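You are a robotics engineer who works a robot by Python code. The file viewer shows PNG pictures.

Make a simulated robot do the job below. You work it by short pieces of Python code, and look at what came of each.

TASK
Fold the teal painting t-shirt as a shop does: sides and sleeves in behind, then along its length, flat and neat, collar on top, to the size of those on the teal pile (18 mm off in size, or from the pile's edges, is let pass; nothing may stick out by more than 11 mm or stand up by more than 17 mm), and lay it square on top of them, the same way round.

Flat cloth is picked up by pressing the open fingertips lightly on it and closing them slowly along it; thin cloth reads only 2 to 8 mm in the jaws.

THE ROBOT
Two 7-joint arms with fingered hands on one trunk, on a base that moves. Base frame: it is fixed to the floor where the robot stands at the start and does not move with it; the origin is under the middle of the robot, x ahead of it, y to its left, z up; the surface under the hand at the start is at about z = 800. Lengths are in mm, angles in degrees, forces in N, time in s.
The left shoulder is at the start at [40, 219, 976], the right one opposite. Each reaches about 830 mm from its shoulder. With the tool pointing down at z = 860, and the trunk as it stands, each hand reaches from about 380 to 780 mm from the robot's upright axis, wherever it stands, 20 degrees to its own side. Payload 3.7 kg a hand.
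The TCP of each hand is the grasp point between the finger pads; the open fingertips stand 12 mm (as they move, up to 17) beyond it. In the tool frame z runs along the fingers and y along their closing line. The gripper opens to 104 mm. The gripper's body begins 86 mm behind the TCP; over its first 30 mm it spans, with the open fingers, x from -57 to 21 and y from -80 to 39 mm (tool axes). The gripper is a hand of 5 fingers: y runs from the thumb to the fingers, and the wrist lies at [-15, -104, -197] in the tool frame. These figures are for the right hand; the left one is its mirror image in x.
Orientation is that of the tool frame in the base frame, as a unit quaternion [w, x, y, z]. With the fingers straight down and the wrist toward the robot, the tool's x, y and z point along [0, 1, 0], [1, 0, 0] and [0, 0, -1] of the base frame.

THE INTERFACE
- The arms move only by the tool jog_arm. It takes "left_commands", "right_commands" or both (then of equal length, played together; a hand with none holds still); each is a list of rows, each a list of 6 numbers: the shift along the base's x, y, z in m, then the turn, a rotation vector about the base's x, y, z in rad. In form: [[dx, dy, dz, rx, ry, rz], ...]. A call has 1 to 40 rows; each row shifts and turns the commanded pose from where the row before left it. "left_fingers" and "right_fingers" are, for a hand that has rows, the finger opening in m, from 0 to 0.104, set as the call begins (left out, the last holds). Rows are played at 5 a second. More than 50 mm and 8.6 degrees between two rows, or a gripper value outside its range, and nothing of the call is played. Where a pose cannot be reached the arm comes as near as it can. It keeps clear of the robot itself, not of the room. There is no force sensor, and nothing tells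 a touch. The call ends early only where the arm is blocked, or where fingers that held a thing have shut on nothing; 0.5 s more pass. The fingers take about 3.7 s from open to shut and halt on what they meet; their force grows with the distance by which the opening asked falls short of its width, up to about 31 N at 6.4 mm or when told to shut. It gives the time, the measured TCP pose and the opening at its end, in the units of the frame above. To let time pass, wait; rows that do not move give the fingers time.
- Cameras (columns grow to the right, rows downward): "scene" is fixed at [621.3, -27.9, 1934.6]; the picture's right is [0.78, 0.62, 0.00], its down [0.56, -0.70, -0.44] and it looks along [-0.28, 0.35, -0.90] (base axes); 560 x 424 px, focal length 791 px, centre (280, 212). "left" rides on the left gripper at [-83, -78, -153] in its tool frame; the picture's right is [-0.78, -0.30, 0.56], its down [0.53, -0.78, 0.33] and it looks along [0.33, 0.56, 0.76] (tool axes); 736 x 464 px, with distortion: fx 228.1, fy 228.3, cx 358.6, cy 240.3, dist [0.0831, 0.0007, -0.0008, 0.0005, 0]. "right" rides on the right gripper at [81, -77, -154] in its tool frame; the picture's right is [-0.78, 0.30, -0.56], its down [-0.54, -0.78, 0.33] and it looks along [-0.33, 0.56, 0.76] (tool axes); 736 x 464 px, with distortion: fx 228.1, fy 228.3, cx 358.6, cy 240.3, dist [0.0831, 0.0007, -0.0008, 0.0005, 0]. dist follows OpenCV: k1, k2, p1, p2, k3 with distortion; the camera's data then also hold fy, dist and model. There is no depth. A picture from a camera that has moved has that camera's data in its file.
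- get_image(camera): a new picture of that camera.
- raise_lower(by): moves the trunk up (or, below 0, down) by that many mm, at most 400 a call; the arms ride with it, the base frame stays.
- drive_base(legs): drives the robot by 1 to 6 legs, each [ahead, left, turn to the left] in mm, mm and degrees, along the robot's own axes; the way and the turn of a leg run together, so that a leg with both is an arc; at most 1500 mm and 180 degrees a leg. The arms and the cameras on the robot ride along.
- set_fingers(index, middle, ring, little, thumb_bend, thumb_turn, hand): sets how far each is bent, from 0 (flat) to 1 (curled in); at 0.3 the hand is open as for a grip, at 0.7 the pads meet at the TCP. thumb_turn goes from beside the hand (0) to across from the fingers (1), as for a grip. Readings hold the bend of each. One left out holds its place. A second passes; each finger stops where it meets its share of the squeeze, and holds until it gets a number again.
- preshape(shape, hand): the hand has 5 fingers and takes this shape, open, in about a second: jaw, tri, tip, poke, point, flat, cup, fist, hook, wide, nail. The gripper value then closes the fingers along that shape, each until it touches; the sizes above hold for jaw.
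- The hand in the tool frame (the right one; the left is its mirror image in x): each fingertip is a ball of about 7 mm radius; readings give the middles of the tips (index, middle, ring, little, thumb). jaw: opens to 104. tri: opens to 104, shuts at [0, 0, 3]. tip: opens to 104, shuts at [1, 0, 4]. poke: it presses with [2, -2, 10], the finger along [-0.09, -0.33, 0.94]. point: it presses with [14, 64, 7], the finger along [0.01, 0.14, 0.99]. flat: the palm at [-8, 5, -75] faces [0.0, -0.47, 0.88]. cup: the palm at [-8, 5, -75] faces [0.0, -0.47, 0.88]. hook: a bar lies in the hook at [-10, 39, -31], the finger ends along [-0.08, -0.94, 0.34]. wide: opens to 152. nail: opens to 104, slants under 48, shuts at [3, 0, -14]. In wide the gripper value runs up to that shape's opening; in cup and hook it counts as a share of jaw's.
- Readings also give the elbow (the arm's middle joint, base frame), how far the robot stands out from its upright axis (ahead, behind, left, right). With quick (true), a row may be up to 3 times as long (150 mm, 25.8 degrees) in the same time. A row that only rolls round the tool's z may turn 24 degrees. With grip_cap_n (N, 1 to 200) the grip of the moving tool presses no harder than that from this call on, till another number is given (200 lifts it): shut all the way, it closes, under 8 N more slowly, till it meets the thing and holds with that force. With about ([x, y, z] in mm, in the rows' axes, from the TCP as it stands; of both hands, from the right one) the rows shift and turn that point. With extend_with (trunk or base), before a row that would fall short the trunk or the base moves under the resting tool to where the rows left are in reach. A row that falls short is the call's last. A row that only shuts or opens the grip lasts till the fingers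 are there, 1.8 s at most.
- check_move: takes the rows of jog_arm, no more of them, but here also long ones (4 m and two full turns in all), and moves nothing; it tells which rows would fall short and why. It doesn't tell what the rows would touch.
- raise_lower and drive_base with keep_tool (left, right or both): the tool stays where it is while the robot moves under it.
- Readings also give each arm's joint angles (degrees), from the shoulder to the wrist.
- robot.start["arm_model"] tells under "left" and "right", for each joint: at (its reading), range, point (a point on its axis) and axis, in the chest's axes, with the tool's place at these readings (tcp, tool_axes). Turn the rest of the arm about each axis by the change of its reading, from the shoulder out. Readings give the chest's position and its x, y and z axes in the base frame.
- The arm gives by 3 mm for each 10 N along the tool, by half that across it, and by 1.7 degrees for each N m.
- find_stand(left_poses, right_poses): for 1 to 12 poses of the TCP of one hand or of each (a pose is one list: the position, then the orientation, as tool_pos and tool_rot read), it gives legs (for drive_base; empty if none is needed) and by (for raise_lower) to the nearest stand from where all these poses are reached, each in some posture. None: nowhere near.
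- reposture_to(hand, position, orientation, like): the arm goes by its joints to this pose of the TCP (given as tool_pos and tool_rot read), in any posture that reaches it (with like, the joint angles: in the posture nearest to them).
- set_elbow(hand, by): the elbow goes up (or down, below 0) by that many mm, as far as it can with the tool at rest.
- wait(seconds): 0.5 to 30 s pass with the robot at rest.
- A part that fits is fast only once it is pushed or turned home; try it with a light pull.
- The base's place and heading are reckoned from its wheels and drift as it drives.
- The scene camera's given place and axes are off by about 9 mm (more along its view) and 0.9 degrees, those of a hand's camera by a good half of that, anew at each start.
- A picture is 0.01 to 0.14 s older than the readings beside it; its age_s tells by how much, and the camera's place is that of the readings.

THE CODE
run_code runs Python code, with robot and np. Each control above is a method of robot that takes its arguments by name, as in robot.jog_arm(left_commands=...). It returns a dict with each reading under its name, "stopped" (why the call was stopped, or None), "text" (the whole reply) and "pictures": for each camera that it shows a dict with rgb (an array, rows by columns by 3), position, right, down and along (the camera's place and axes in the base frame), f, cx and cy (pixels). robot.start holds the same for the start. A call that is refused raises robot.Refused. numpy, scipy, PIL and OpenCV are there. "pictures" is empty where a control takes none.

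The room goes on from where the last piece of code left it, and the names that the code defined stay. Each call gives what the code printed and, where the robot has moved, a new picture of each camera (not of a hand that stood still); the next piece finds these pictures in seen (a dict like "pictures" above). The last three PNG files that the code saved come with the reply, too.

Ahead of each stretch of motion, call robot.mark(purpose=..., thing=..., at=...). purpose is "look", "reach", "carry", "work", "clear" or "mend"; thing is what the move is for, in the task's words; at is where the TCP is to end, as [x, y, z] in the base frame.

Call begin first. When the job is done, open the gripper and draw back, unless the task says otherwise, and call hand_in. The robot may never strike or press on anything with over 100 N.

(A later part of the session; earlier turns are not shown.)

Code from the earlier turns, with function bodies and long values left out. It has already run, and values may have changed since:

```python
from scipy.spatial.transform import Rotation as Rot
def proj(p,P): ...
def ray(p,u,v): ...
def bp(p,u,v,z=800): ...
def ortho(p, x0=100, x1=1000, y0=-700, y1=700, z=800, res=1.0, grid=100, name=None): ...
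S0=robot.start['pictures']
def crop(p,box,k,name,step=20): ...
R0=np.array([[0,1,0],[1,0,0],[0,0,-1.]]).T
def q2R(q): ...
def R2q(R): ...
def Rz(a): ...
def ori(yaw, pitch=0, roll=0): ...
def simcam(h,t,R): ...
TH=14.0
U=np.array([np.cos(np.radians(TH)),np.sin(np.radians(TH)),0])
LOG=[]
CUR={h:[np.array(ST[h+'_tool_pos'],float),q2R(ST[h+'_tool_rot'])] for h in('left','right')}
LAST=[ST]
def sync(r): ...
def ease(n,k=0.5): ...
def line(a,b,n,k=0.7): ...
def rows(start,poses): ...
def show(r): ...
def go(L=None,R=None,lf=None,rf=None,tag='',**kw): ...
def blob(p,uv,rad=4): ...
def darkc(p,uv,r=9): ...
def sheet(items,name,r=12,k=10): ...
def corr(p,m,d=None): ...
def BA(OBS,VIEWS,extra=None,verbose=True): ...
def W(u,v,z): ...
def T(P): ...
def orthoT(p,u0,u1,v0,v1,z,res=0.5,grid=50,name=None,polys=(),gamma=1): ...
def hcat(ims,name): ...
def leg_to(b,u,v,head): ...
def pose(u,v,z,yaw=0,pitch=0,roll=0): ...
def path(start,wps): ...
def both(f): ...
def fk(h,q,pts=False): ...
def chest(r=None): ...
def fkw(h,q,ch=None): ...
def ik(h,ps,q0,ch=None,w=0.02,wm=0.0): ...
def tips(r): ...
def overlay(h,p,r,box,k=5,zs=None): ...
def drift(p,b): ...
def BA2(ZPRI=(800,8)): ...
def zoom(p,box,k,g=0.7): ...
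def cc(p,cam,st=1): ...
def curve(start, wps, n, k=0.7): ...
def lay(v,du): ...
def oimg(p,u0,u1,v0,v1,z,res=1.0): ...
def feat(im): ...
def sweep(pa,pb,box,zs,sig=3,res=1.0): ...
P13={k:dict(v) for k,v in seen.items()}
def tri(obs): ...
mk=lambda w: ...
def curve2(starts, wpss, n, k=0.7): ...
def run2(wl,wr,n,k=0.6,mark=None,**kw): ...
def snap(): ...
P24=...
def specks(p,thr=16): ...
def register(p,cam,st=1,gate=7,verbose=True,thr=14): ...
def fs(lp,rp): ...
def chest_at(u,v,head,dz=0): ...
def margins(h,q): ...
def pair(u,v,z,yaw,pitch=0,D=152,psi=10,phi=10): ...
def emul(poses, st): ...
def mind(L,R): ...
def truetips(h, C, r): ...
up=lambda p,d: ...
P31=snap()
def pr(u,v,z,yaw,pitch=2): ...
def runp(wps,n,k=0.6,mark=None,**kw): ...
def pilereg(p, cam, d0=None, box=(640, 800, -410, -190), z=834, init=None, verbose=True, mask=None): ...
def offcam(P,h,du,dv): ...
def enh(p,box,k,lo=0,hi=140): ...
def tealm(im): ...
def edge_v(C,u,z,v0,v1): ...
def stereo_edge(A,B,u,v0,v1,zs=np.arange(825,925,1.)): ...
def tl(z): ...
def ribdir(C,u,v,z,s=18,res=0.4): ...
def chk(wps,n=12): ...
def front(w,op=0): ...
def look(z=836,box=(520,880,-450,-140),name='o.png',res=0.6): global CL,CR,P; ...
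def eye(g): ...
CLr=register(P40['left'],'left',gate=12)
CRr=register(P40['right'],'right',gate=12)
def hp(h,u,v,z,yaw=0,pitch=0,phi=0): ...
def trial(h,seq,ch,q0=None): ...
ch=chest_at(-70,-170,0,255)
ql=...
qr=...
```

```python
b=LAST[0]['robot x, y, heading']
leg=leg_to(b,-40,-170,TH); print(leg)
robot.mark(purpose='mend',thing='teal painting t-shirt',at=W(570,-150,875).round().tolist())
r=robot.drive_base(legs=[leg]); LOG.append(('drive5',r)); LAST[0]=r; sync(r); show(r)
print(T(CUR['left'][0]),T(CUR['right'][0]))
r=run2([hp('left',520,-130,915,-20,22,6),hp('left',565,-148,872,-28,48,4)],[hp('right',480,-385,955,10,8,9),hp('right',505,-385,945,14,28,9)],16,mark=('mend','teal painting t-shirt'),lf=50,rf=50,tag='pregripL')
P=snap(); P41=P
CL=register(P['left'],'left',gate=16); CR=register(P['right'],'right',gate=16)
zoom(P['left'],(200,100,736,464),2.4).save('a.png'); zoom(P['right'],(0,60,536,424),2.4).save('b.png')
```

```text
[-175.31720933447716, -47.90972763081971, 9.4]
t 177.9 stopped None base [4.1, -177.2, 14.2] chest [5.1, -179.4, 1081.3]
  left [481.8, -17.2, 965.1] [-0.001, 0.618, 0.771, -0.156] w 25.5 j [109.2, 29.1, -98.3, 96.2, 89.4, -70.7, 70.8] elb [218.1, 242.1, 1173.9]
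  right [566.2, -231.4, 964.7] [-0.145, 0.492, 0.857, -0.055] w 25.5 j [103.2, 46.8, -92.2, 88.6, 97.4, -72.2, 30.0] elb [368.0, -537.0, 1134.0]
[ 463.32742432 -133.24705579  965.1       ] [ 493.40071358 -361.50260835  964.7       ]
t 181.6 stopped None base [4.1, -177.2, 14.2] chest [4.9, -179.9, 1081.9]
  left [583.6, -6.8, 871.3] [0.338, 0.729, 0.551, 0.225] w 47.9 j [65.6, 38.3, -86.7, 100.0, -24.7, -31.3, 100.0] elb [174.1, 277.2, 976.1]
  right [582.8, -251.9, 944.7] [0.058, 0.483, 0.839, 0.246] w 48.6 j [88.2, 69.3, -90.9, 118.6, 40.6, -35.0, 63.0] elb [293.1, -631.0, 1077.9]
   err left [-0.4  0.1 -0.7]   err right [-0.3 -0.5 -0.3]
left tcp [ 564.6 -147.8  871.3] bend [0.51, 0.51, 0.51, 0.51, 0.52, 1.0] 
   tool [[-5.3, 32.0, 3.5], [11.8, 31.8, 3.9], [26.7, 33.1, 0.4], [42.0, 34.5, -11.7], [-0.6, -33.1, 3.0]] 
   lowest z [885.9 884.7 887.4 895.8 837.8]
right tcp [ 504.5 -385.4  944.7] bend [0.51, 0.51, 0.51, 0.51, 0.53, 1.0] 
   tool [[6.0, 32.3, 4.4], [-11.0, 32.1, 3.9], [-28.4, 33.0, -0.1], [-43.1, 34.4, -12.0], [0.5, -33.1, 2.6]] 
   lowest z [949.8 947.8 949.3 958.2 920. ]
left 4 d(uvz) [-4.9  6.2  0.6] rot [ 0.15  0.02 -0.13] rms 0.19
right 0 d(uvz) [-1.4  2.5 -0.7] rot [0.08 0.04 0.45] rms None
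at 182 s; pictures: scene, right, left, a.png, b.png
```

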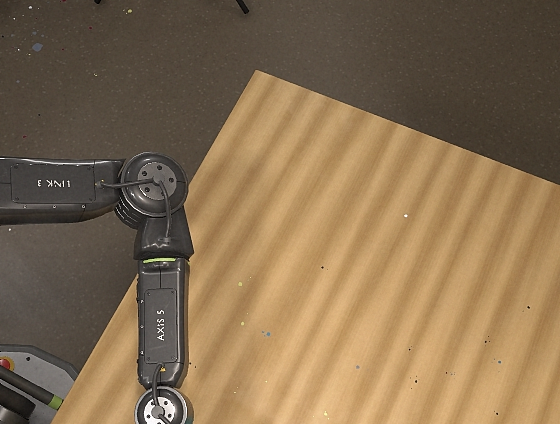

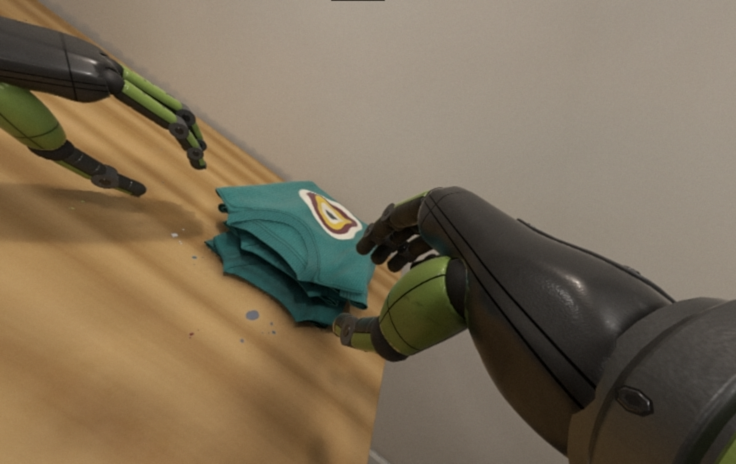

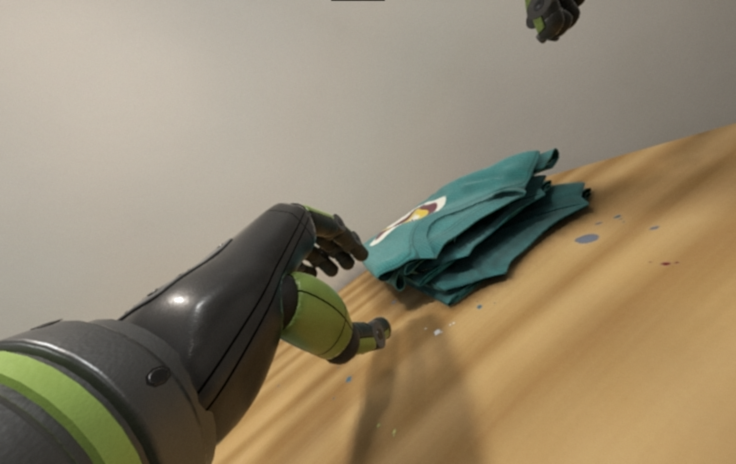

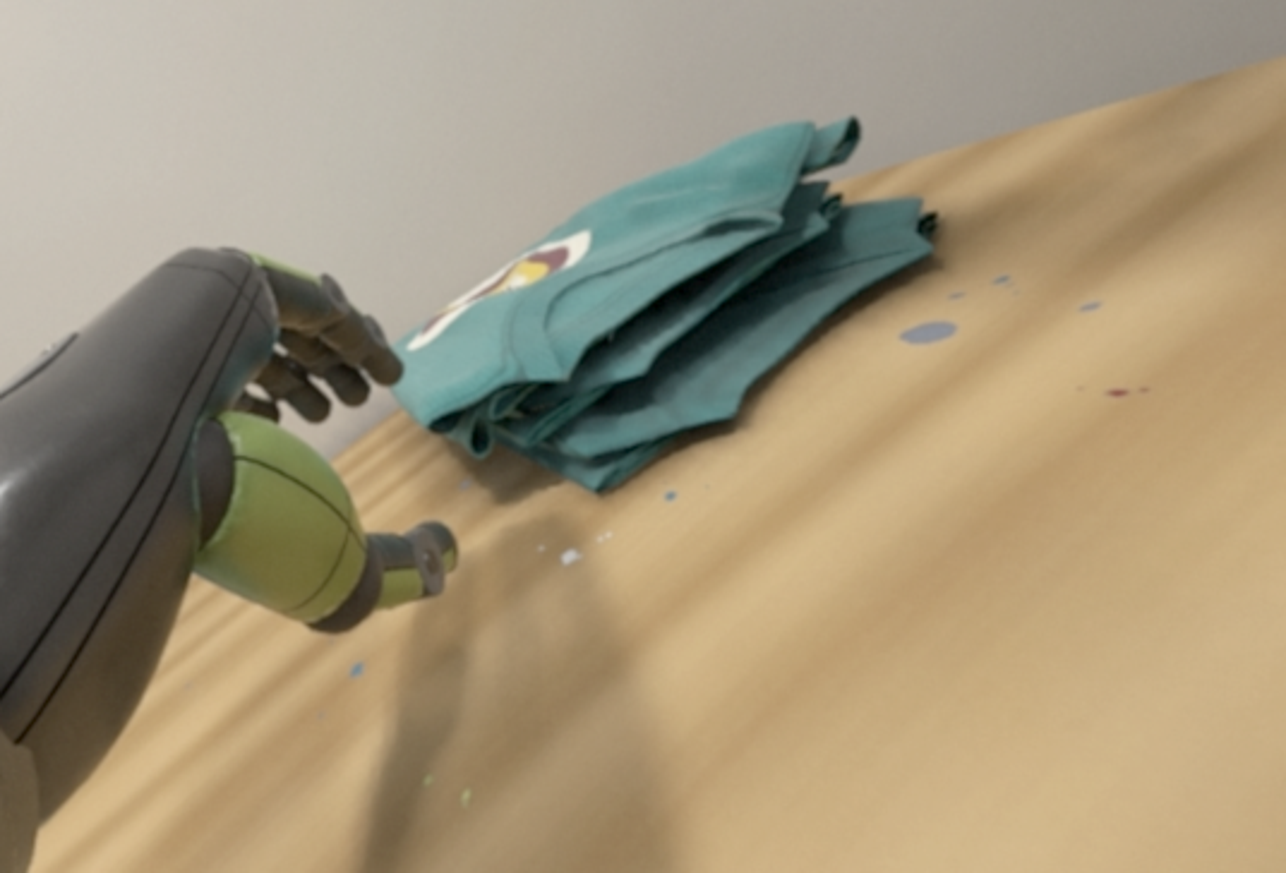

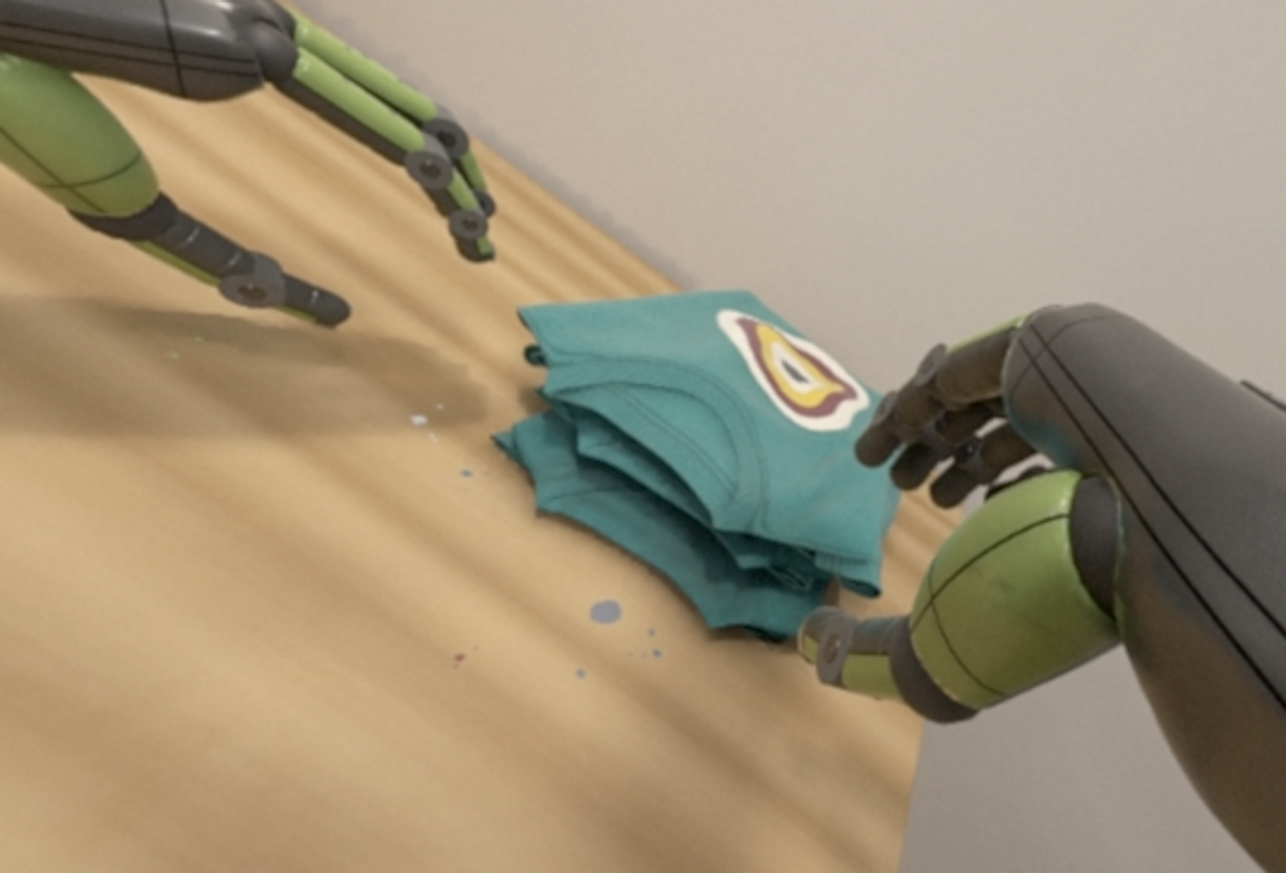

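```python
def reg2(p,cam,du=0,dv=0,**k):
    # register, starting from a shifted guess
    q=dict(p); q['position']=np.array(p['position'])+W(du,dv,0); C=register(q,cam,**k); C['_raw']=p; return C
CL=reg2(P['left'],'left',-4,5,gate=8); CR=reg2(P['right'],'right',-3,6,gate=10,thr=10)
print(T(CL['position']),T(CR['position']))
crop({'rgb':np.array(enh(P['left'],(0,0,736,464),1,0,130))},(350,230,490,320),9,'a.png',10)
crop({'rgb':np.array(enh(P['right'],(0,0,736,464),1,0,130))},(190,170,290,270),9,'b.png',10)
print(T(truetips('left',CL,LAST[0])).round(1) if False else np.array([T(x) for x in truetips('left',CL,LAST[0])]).round(1))
```

```text
left 4 d(uvz) [-1.   1.4  0.6] rot [ 0.13  0.   -0.17] rms 0.19
right 4 d(uvz) [ 1.9 -0.2 -1.8] rot [-0.23  0.15  1.3 ] rms 0.36
[ 373.63395416 -123.84290252  928.06050834] [ 351.7774531  -362.95206309 1045.30393642]
[[ 557.6 -144.3  872. ]
 [ 575.9 -160.5  893.5]
 [ 584.9 -146.   892.4]
 [ 591.2 -132.3  895.1]
 [ 592.5 -114.7  903.6]
 [ 539.6 -135.4  845.5]]
at 182 s; pictures: a.png, b.png
```

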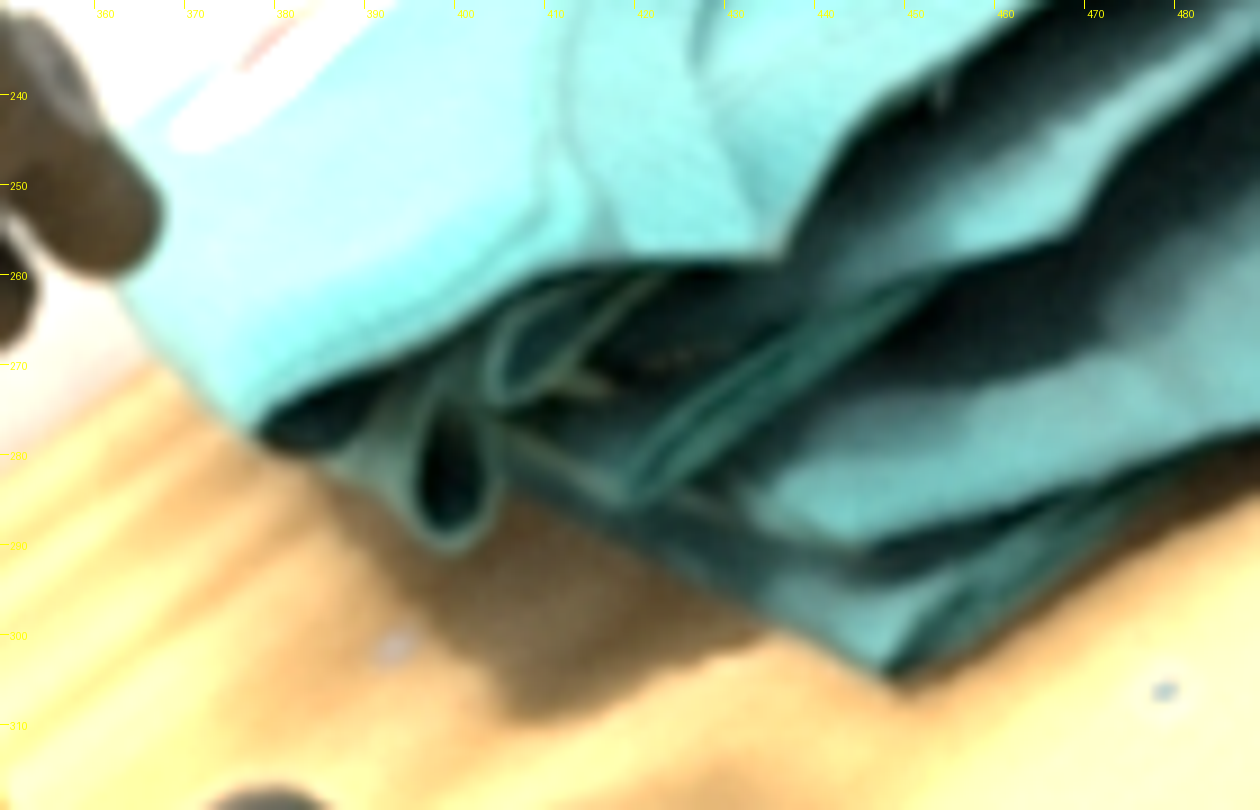

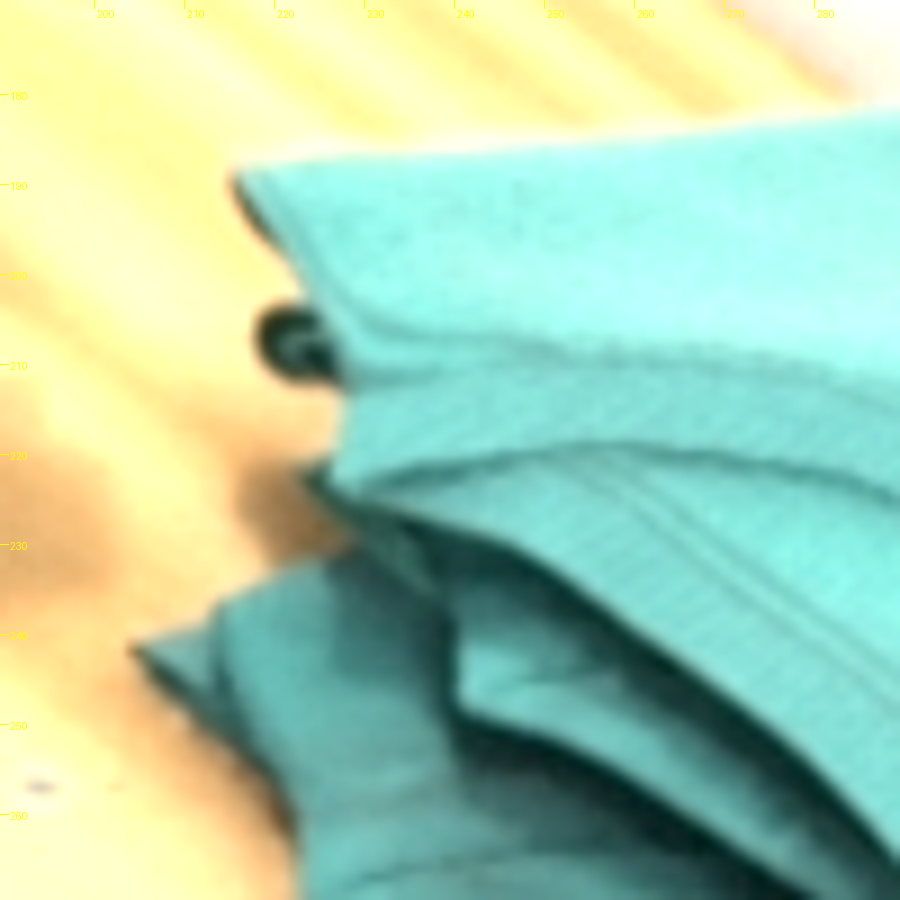

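```python
for nm,a,b in (('L corner',(378,278),(215.5,189)),('loop mid',(399,283),(223,207.5)),('L ear',(436,258),(227.5,224)),('top pile corner',(419,285),(223,222)),('bot pile corner',(449,304),(204,241.5)),('top pile earL',(468,256),(240.5,248))):
    print(nm,tri([(CL,a),(CR,b)]))
print('corner 4 views',tri([(CL,(378,278)),(CR,(215.5,189)),(CLr,(398,319)),(CRr,(101.5,176))]))
def at_u(C,x,y,u):
    d=ray(C,x,y); p=C['position']; t=(u-T(p)[0])/(d@U); return T(p+t*d).round(1)
for nm,x,y in(('corner',378,278),('flap low',383,281),('loop bottom',399,290),('loop left',393,283),('loop top',401,270),('inner fold',404,272),('ear',436,258)): print(nm,at_u(CL,x,y,598))
crop({'rgb':np.array(enh(P['left'],(0,0,736,464),1,0,130))},(470,135,610,235),9,'a.png',10)
crop({'rgb':np.array(enh(P['right'],(0,0,736,464),1,0,130))},(280,255,390,340),9,'b.png',10)
```

```text
L corner (array([ 603.2, -164.5,  855.3]), [array([-0.2, -0.1]), array([-0. ,  0.2])])
loop mid (array([ 604.6, -180.7,  836.3]), [array([-0.1, -0.1]), array([-0. ,  0.1])])
L ear (array([ 571.5, -216.4,  846.6]), [array([-0.4, -0.2]), array([-0.1,  0.3])])
top pile corner (array([ 593.8, -194.8,  825.4]), [array([0.1, 0. ]), array([ 0., -0.])])
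bot pile corner (array([ 565.9, -199.7,  806.4]), [array([-0.2, -0.1]), array([-0.1,  0.2])])
top pile earL (array([ 569. , -244. ,  829.4]), [array([-0.3, -0.1]), array([-0.1,  0.2])])
corner 4 views (array([ 603.4, -165. ,  855.2]), [array([ 0.2, -0.3]), array([0.4, 0.5]), array([0.1, 1.3]), array([ 1. , -0.9])])
corner [ 598.  -163.7  856.8]
flap low [ 598.  -166.3  851. ]
loop bottom [ 598.  -175.   832.9]
loop left [ 598.  -173.9  842.8]
loop top [ 598.  -188.8  848.5]
inner fold [ 598.  -190.3  844.8]
ear [ 598.  -229.   835.2]
at 182 s; pictures: a.png, b.png
```

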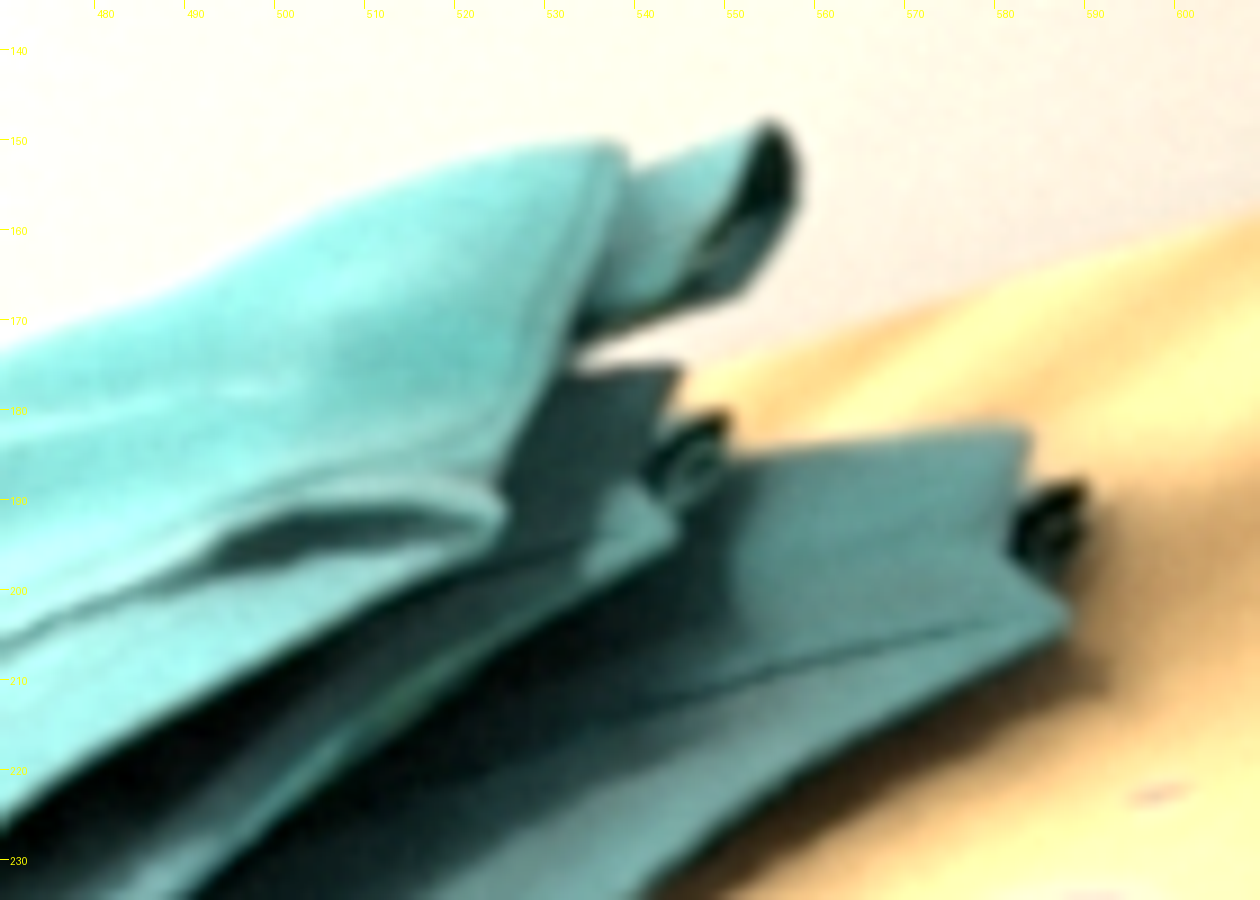

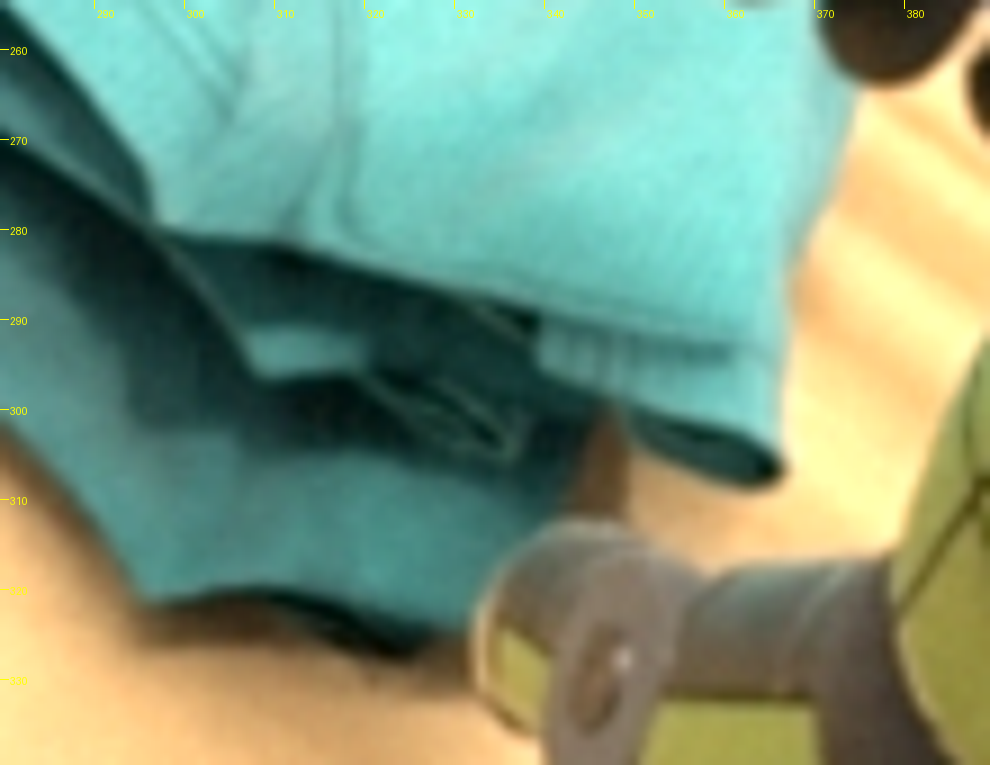

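```python
OFF={'left':np.array([-7,3.5,0.7]),'right':np.array([-6,4,0.])}
def at_tip(h,tip,uvz,yaw,pitch,phi=0):
    # pose that puts the tool-frame point tip at the true place uvz
    Rm=hp(h,0,0,0,yaw,pitch,phi)[1]; return (W(*(np.array(uvz,float)-OFF[h]))-Rm@np.array(tip,float),Rm)
def run1(h,wps,n,k=0.6,mark=None,f=None,tag='',pre=0,post=0,**kw):
    Cc=curve(CUR[h],wps,n,k); Cc=[(CUR[h][0].copy(),CUR[h][1])]*pre+Cc+[Cc[-1]]*post
    c=robot.check_move(**{h+'_commands':rows(CUR[h],Cc)})
    if 'every row' not in c['text']: print(c['text']); return None
    if mark: robot.mark(purpose=mark[0],thing=mark[1],at=Cc[-1][0].round().tolist())
    r=go(L=Cc,lf=f,tag=tag,**kw) if h=='left' else go(R=Cc,rf=f,tag=tag,**kw)
    tips(r); return r
TH_L=[-0.6,-33.1,3]
w=[at_tip('left',TH_L,(590,-147,836),-40,48,4),at_tip('left',TH_L,(611,-167,837),-42,48,4)]
print([T(x[0]).round() for x in w])
r=run1('left',w,8,mark=('mend','teal painting t-shirt'),tag='scoopL')
P=snap(); P42=P
CL=reg2(P['left'],'left',-5,6,gate=8); CR=reg2(P['right'],'right',-1,6,gate=10,thr=10)
print(np.array([T(x) for x in truetips('left',CL,LAST[0])]).round(1))
enh(P['left'],(280,200,500,380),5,0,170).save('a.png'); enh(P['right'],(130,110,330,280),5,0,170).save('b.png')
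```

```text
[array([ 613., -163.,  862.]), array([ 633., -183.,  863.])]
t 183.6 stopped None base [4.1, -177.2, 14.2] chest [5.4, -180.0, 1081.8]
  left [658.0, -24.4, 862.0] [0.363, 0.791, 0.459, 0.18] w 47.9 j [62.1, 25.4, -73.0, 70.3, -34.9, 3.3, 102.4] elb [214.0, 223.2, 950.1]
  right [582.9, -252.1, 944.7] [0.057, 0.483, 0.838, 0.245] w 48.6 j [88.2, 69.4, -90.9, 118.7, 40.7, -35.1, 63.0] elb [293.1, -631.0, 1077.9]
   err left [-0.9  0.2 -0.9]   err right [-0.2 -0.7 -0.3]
left tcp [ 632.6 -182.9  862. ] bend [0.51, 0.51, 0.51, 0.51, 0.52, 1.0] 
   tool [[-5.3, 32.0, 3.5], [11.8, 31.8, 3.9], [26.7, 33.1, 0.4], [42.0, 34.5, -11.7], [-0.6, -33.1, 3.0]] 
   lowest z [876.6 875.3 877.9 886.3 828.5]
right tcp [ 504.6 -385.6  944.7] bend [0.51, 0.51, 0.51, 0.51, 0.53, 1.0] 
   tool [[6.0, 32.3, 4.4], [-11.0, 32.1, 3.9], [-28.4, 33.0, -0.1], [-43.1, 34.4, -12.0], [0.5, -33.1, 2.6]] 
   lowest z [949.8 947.7 949.2 958.1 920.1]
left 2 d(uvz) [-2.2  1.1 -0.5] rot [ 0.03  0.01 -0.11] rms 0.05
right 4 d(uvz) [-2.7  6.4 -0.4] rot [-0.82  0.09  0.15] rms 0.9
[[ 623.2 -178.7  861.5]
 [ 637.1 -198.8  883. ]
 [ 649.4 -186.9  881.8]
 [ 658.8 -175.1  884.4]
 [ 664.4 -158.3  892.8]
 [ 607.7 -165.7  835. ]]
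at 184 s; pictures: scene, left, a.png, b.png
```

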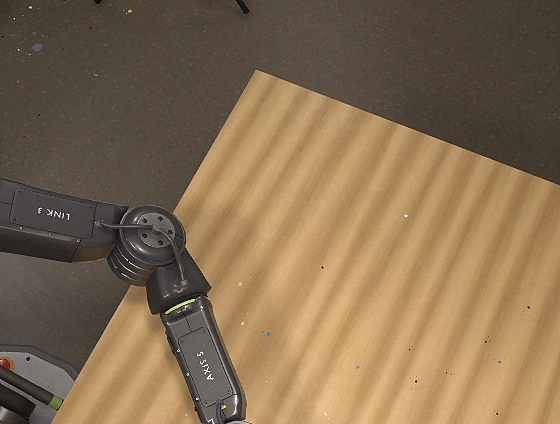

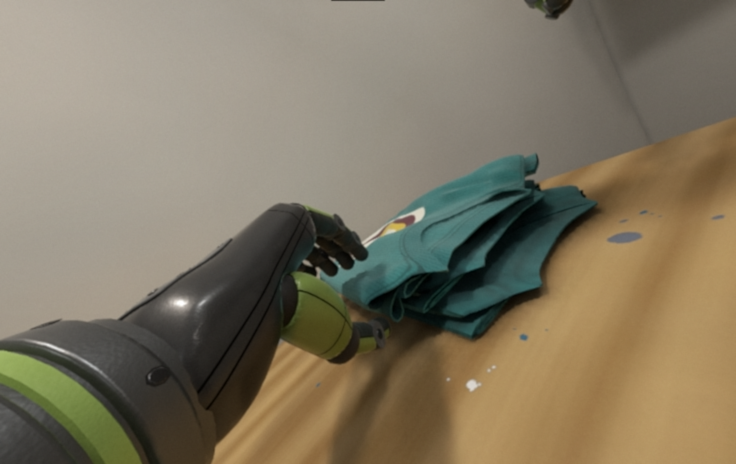

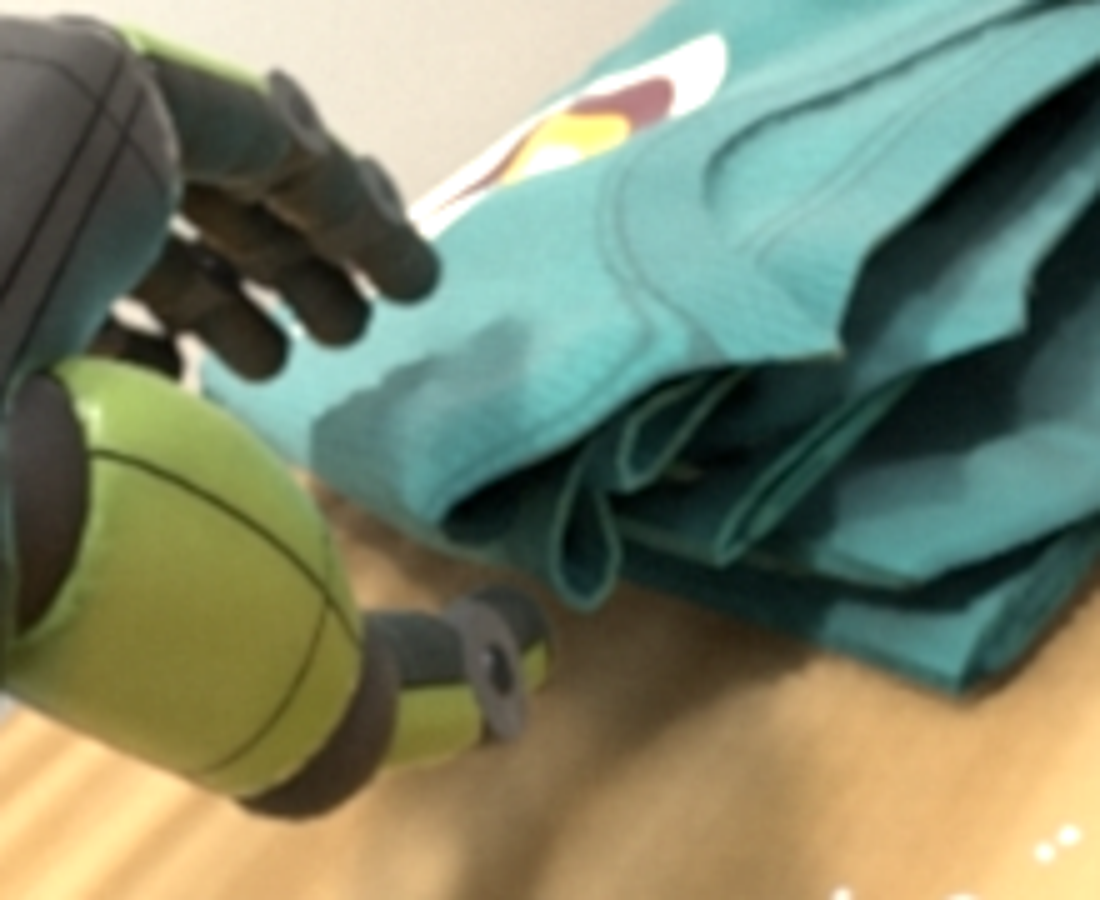

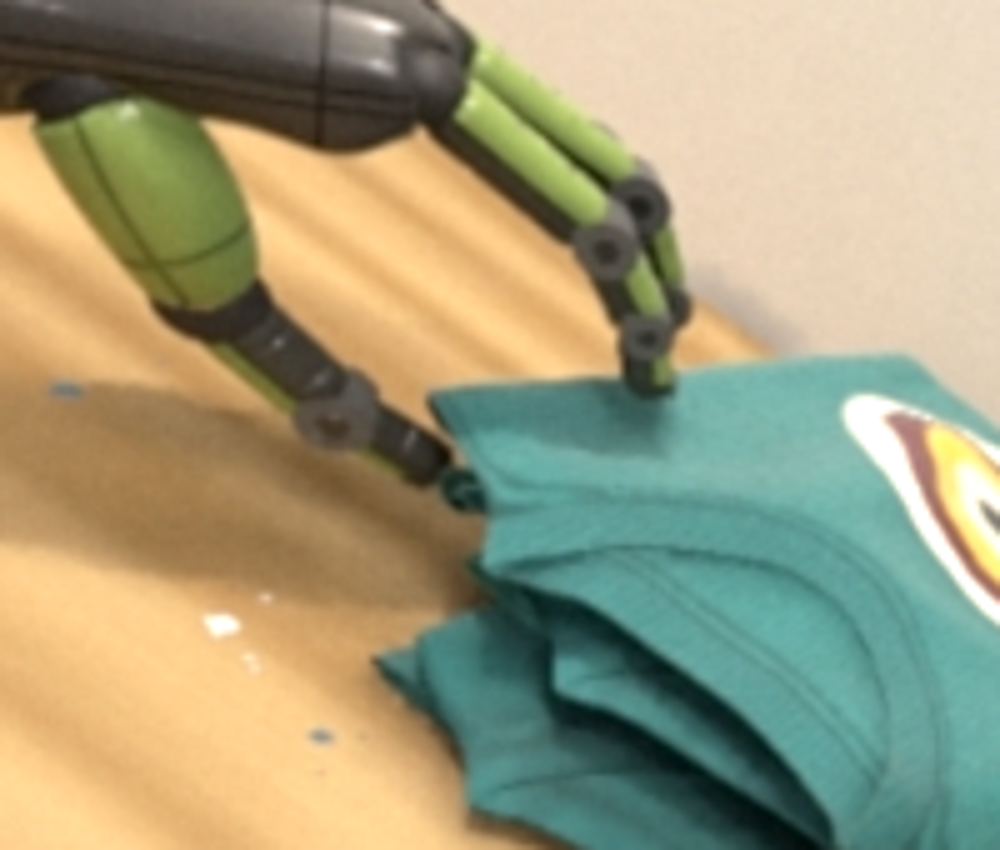

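```python
print('thumb',tri([(CL,(382,328)),(CR,(214.5,201.5))]),'corner',tri([(CL,(368,304)),(CR,(216,189))]),'loop',tri([(CL,(397,313)),(CR,(223,207.5))]))
OFF['left']=np.array([-9,4,-1.])
w=[at_tip('left',TH_L,(616,-167,840),-42,48,4),at_tip('left',TH_L,(617,-170,849),-42,48,4)]
r=run1('left',w,4,mark=('mend','teal painting t-shirt'),tag='scoopL2')
enh(seen['left'] if False else r['pictures']['left'],(280,200,500,380),5,0,170).save('a.png')
enh(robot.get_image(camera='right')['pictures']['right'],(130,110,330,280),5,0,170).save('b.png')
```

```text
thumb (array([ 609. , -165.1,  832.1]), [array([-0.4, -0.3]), array([-0.1,  0.2])]) corner (array([ 604.6, -165.4,  854.8]), [array([0.1, 0. ]), array([-0., -0.])]) loop (array([ 606.1, -180.8,  833.8]), [array([-1. , -0.7]), array([-0.3,  0.6])])
t 184.6 stopped None base [4.1, -177.2, 14.2] chest [5.3, -180.0, 1081.8]
  left [667.5, -26.0, 875.3] [0.363, 0.79, 0.46, 0.181] w 47.9 j [65.0, 24.5, -74.9, 68.7, -33.8, 3.4, 103.7] elb [222.2, 220.1, 962.0]
  right [582.9, -252.2, 944.7] [0.057, 0.483, 0.838, 0.245] w 48.6 j [88.2, 69.4, -90.9, 118.7, 40.7, -35.0, 63.0] elb [293.1, -631.0, 1077.9]
   err left [ 0.   0.  -1.3]   err right [-0.2 -0.8 -0.3]
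left tcp [ 641.4 -186.7  875.3] bend [0.51, 0.51, 0.51, 0.51, 0.52, 1.0] 
   tool [[-5.3, 32.0, 3.5], [11.8, 31.8, 3.9], [26.7, 33.1, 0.4], [42.0, 34.5, -11.7], [-0.6, -33.1, 3.0]] 
   lowest z [889.9 888.6 891.2 899.7 841.8]
right tcp [ 504.6 -385.7  944.7] bend [0.51, 0.51, 0.51, 0.51, 0.53, 1.0] 
   tool [[6.0, 32.3, 4.4], [-11.0, 32.1, 3.9], [-28.4, 33.0, -0.1], [-43.1, 34.4, -12.0], [0.5, -33.1, 2.6]] 
   lowest z [949.8 947.7 949.2 958.1 920.1]
Traceback (most recent call last):
  File "code114", line 5, in <module>
    enh(seen['left'] if False else r['pictures']['left'],(280,200,500,380),5,0,170).save('a.png')
                                   ~~~~~~~~~~~~~^^^^^^^^
KeyError: 'left'
at 185 s; pictures: scene, left
```

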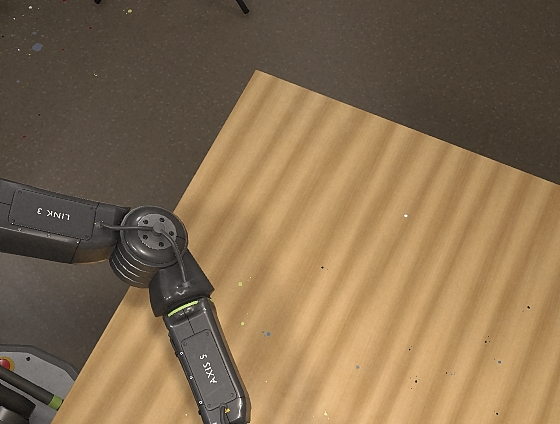

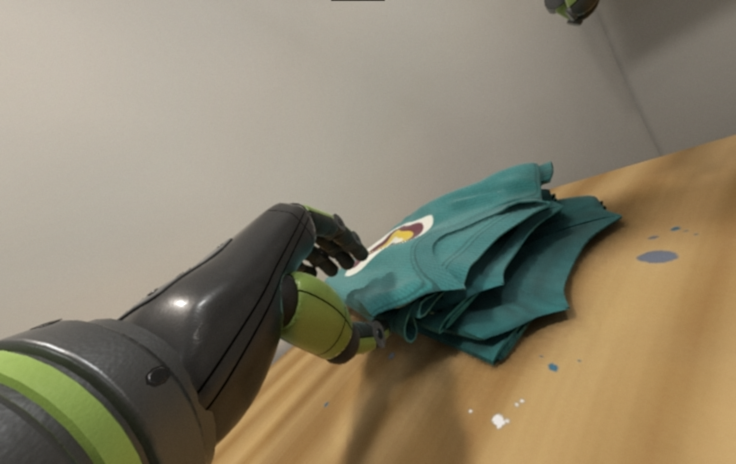

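```python
P=snap()
enh(P['left'],(300,220,480,380),6,0,170).save('a.png'); enh(P['right'],(160,130,310,260),6,0,170).save('b.png')
```

```text
at 185 s; pictures: a.png, b.png
```

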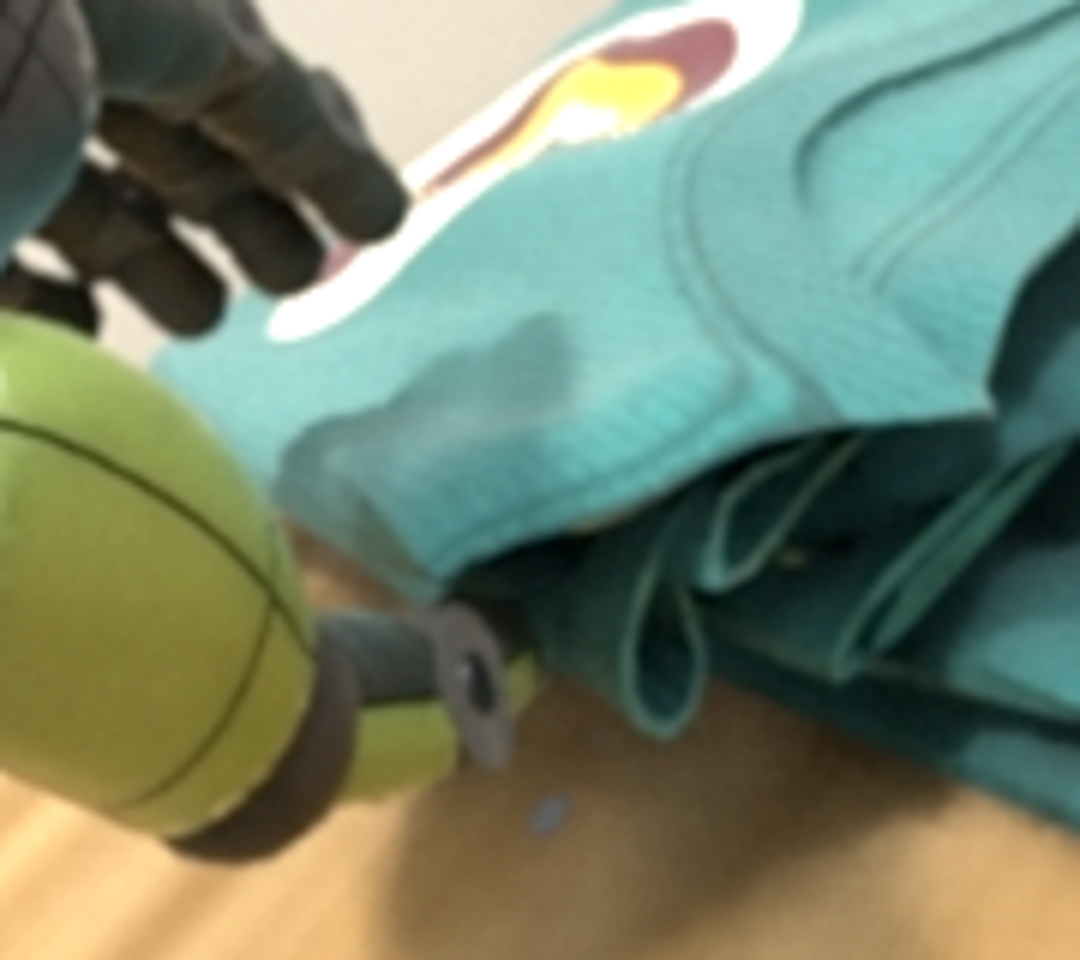

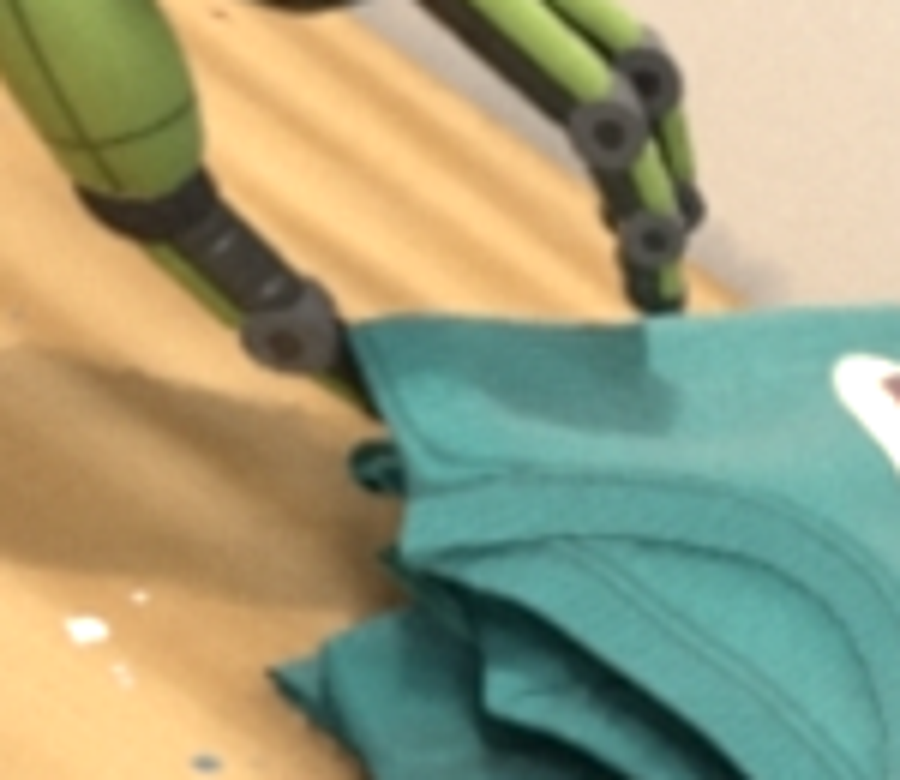

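```python
robot.mark(purpose='mend',thing='teal painting t-shirt',at=CUR['left'][0].round().tolist())
r=go(L=[(CUR['left'][0].copy(),CUR['left'][1])]*3,lf=0,tag='closeL'); tips(r)
P=snap()
enh(P['left'],(300,200,480,360),6,0,170).save('a.png'); enh(P['right'],(160,130,310,260),6,0,170).save('b.png')
```

```text
t 188.4 stopped None base [4.1, -177.2, 14.2] chest [5.4, -180.0, 1081.9]
  left [667.2, -26.2, 877.1] [0.363, 0.79, 0.46, 0.181] w 0.0 j [65.3, 24.6, -75.3, 68.9, -33.6, 3.2, 103.9] elb [223.0, 220.9, 963.1]
  right [582.9, -252.2, 944.7] [0.057, 0.483, 0.838, 0.245] w 48.6 j [88.2, 69.4, -90.9, 118.7, 40.7, -35.0, 63.0] elb [293.1, -631.0, 1077.9]
   err left [-0.3 -0.2  0.5]   err right [-0.2 -0.8 -0.3]
left tcp [ 641.  -186.8  877.1] bend [0.66, 0.7, 0.72, 0.72, 0.7, 1.0] 
   tool [[-7.5, 7.4, 4.3], [10.7, 3.0, 4.7], [27.4, -0.7, 1.4], [43.3, 2.3, -11.5], [-0.8, -6.5, 4.1]] 
   lowest z [873.  868.7 867.3 877.4 862.6]
right tcp [ 504.6 -385.7  944.7] bend [0.51, 0.51, 0.51, 0.51, 0.53, 1.0] 
   tool [[6.0, 32.3, 4.4], [-11.0, 32.1, 3.9], [-28.4, 33.0, -0.1], [-43.1, 34.4, -12.0], [0.5, -33.1, 2.6]] 
   lowest z [949.8 947.7 949.2 958.1 920.1]
at 188 s; pictures: scene, left, a.png, b.png
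```

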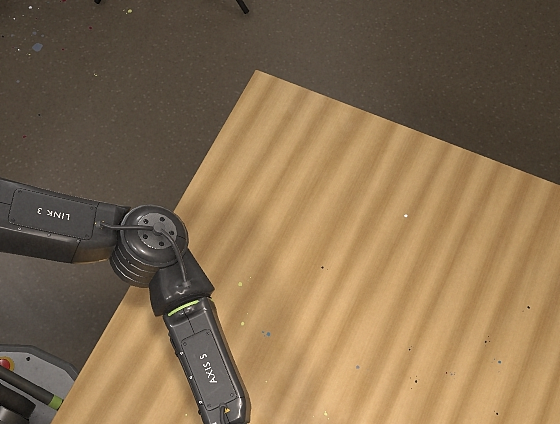

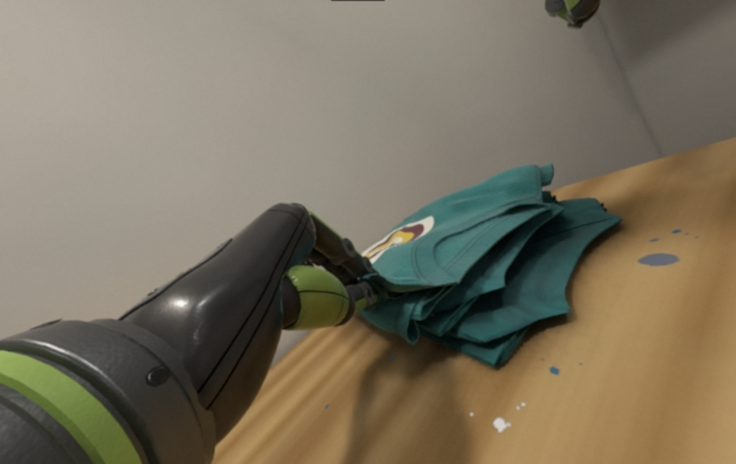

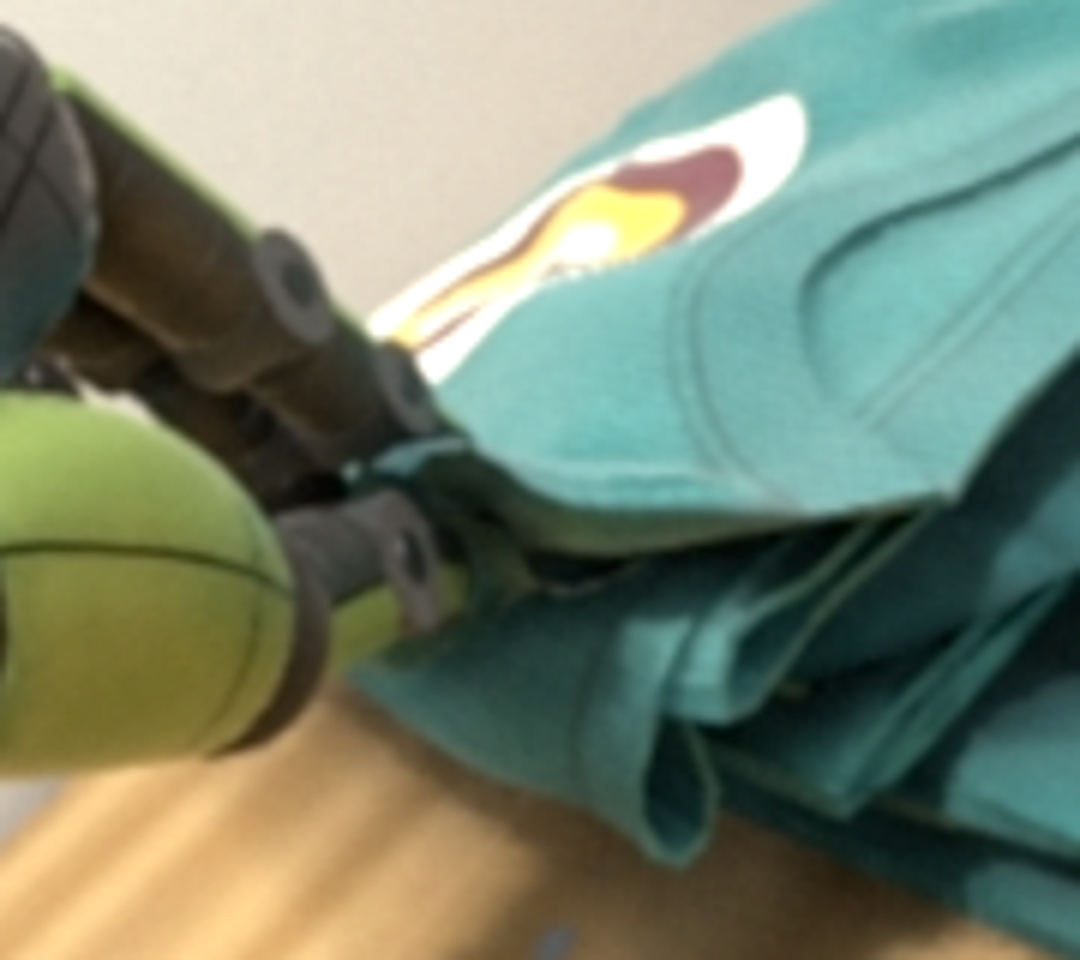

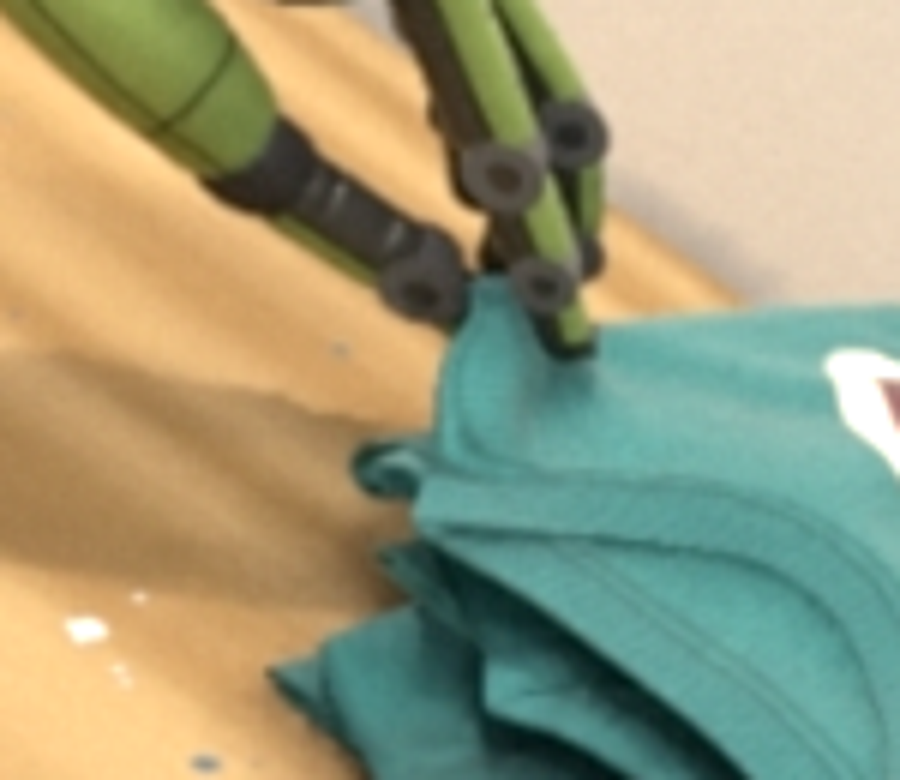

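```python
r=run2([hp('left',644,-192,930,-34,46,6),hp('left',662,-208,1000,-24,42,10)],[hp('right',510,-375,925,14,38,7),hp('right',522,-360,905,14,48,5)],12,mark=('mend','teal painting t-shirt'),tag='liftL')
P=snap(); P43=P
CL=reg2(P['left'],'left',-5,6,gate=8); CR=reg2(P['right'],'right',-1,6,gate=10,thr=10)
enh(P['left'],(280,180,640,464),3.2,0,170).save('a.png'); enh(P['right'],(140,100,460,400),3.4,0,170).save('b.png')
```

```text
t 191.4 stopped None base [4.1, -177.1, 14.2] chest [5.6, -179.9, 1081.1]
  left [692.9, -42.0, 999.7] [0.328, 0.733, 0.572, 0.169] w 0.0 j [104.4, 18.3, -116.0, 75.2, 2.3, -19.1, 118.8] elb [257.9, 197.1, 1149.2]
  right [593.2, -222.7, 904.4] [0.174, 0.458, 0.79, 0.368] w 48.6 j [59.8, 63.8, -79.0, 119.1, -21.3, -37.7, 99.6] elb [297.2, -615.0, 1006.0]
   err left [ 0.2 -0.3 -0.3]   err right [-0.4  0.3 -0.6]
left tcp [ 662.2 -208.4  999.7] bend [0.66, 0.7, 0.72, 0.72, 0.7, 1.0] 
   tool [[-7.4, 6.8, 5.7], [10.7, 3.0, 4.7], [27.4, -0.7, 1.4], [43.3, 2.3, -11.5], [-2.3, -4.9, 3.7]] 
   lowest z [994.1 989.9 987.7 997.1 987. ]
right tcp [ 521.7 -359.6  904.4] bend [0.51, 0.51, 0.51, 0.51, 0.53, 1.0] 
   tool [[6.0, 32.3, 4.4], [-11.0, 32.1, 3.9], [-28.4, 33.0, -0.1], [-43.1, 34.4, -12.0], [0.5, -33.1, 2.6]] 
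   lowest z [918.8 917.9 920.2 928.2 871.2]
right 1 d(uvz) [-0.7 -0.6 -0.6] rot [-0.09  0.06 -0.  ] rms 0.1
at 192 s; pictures: scene, right, left, a.png, b.png
```

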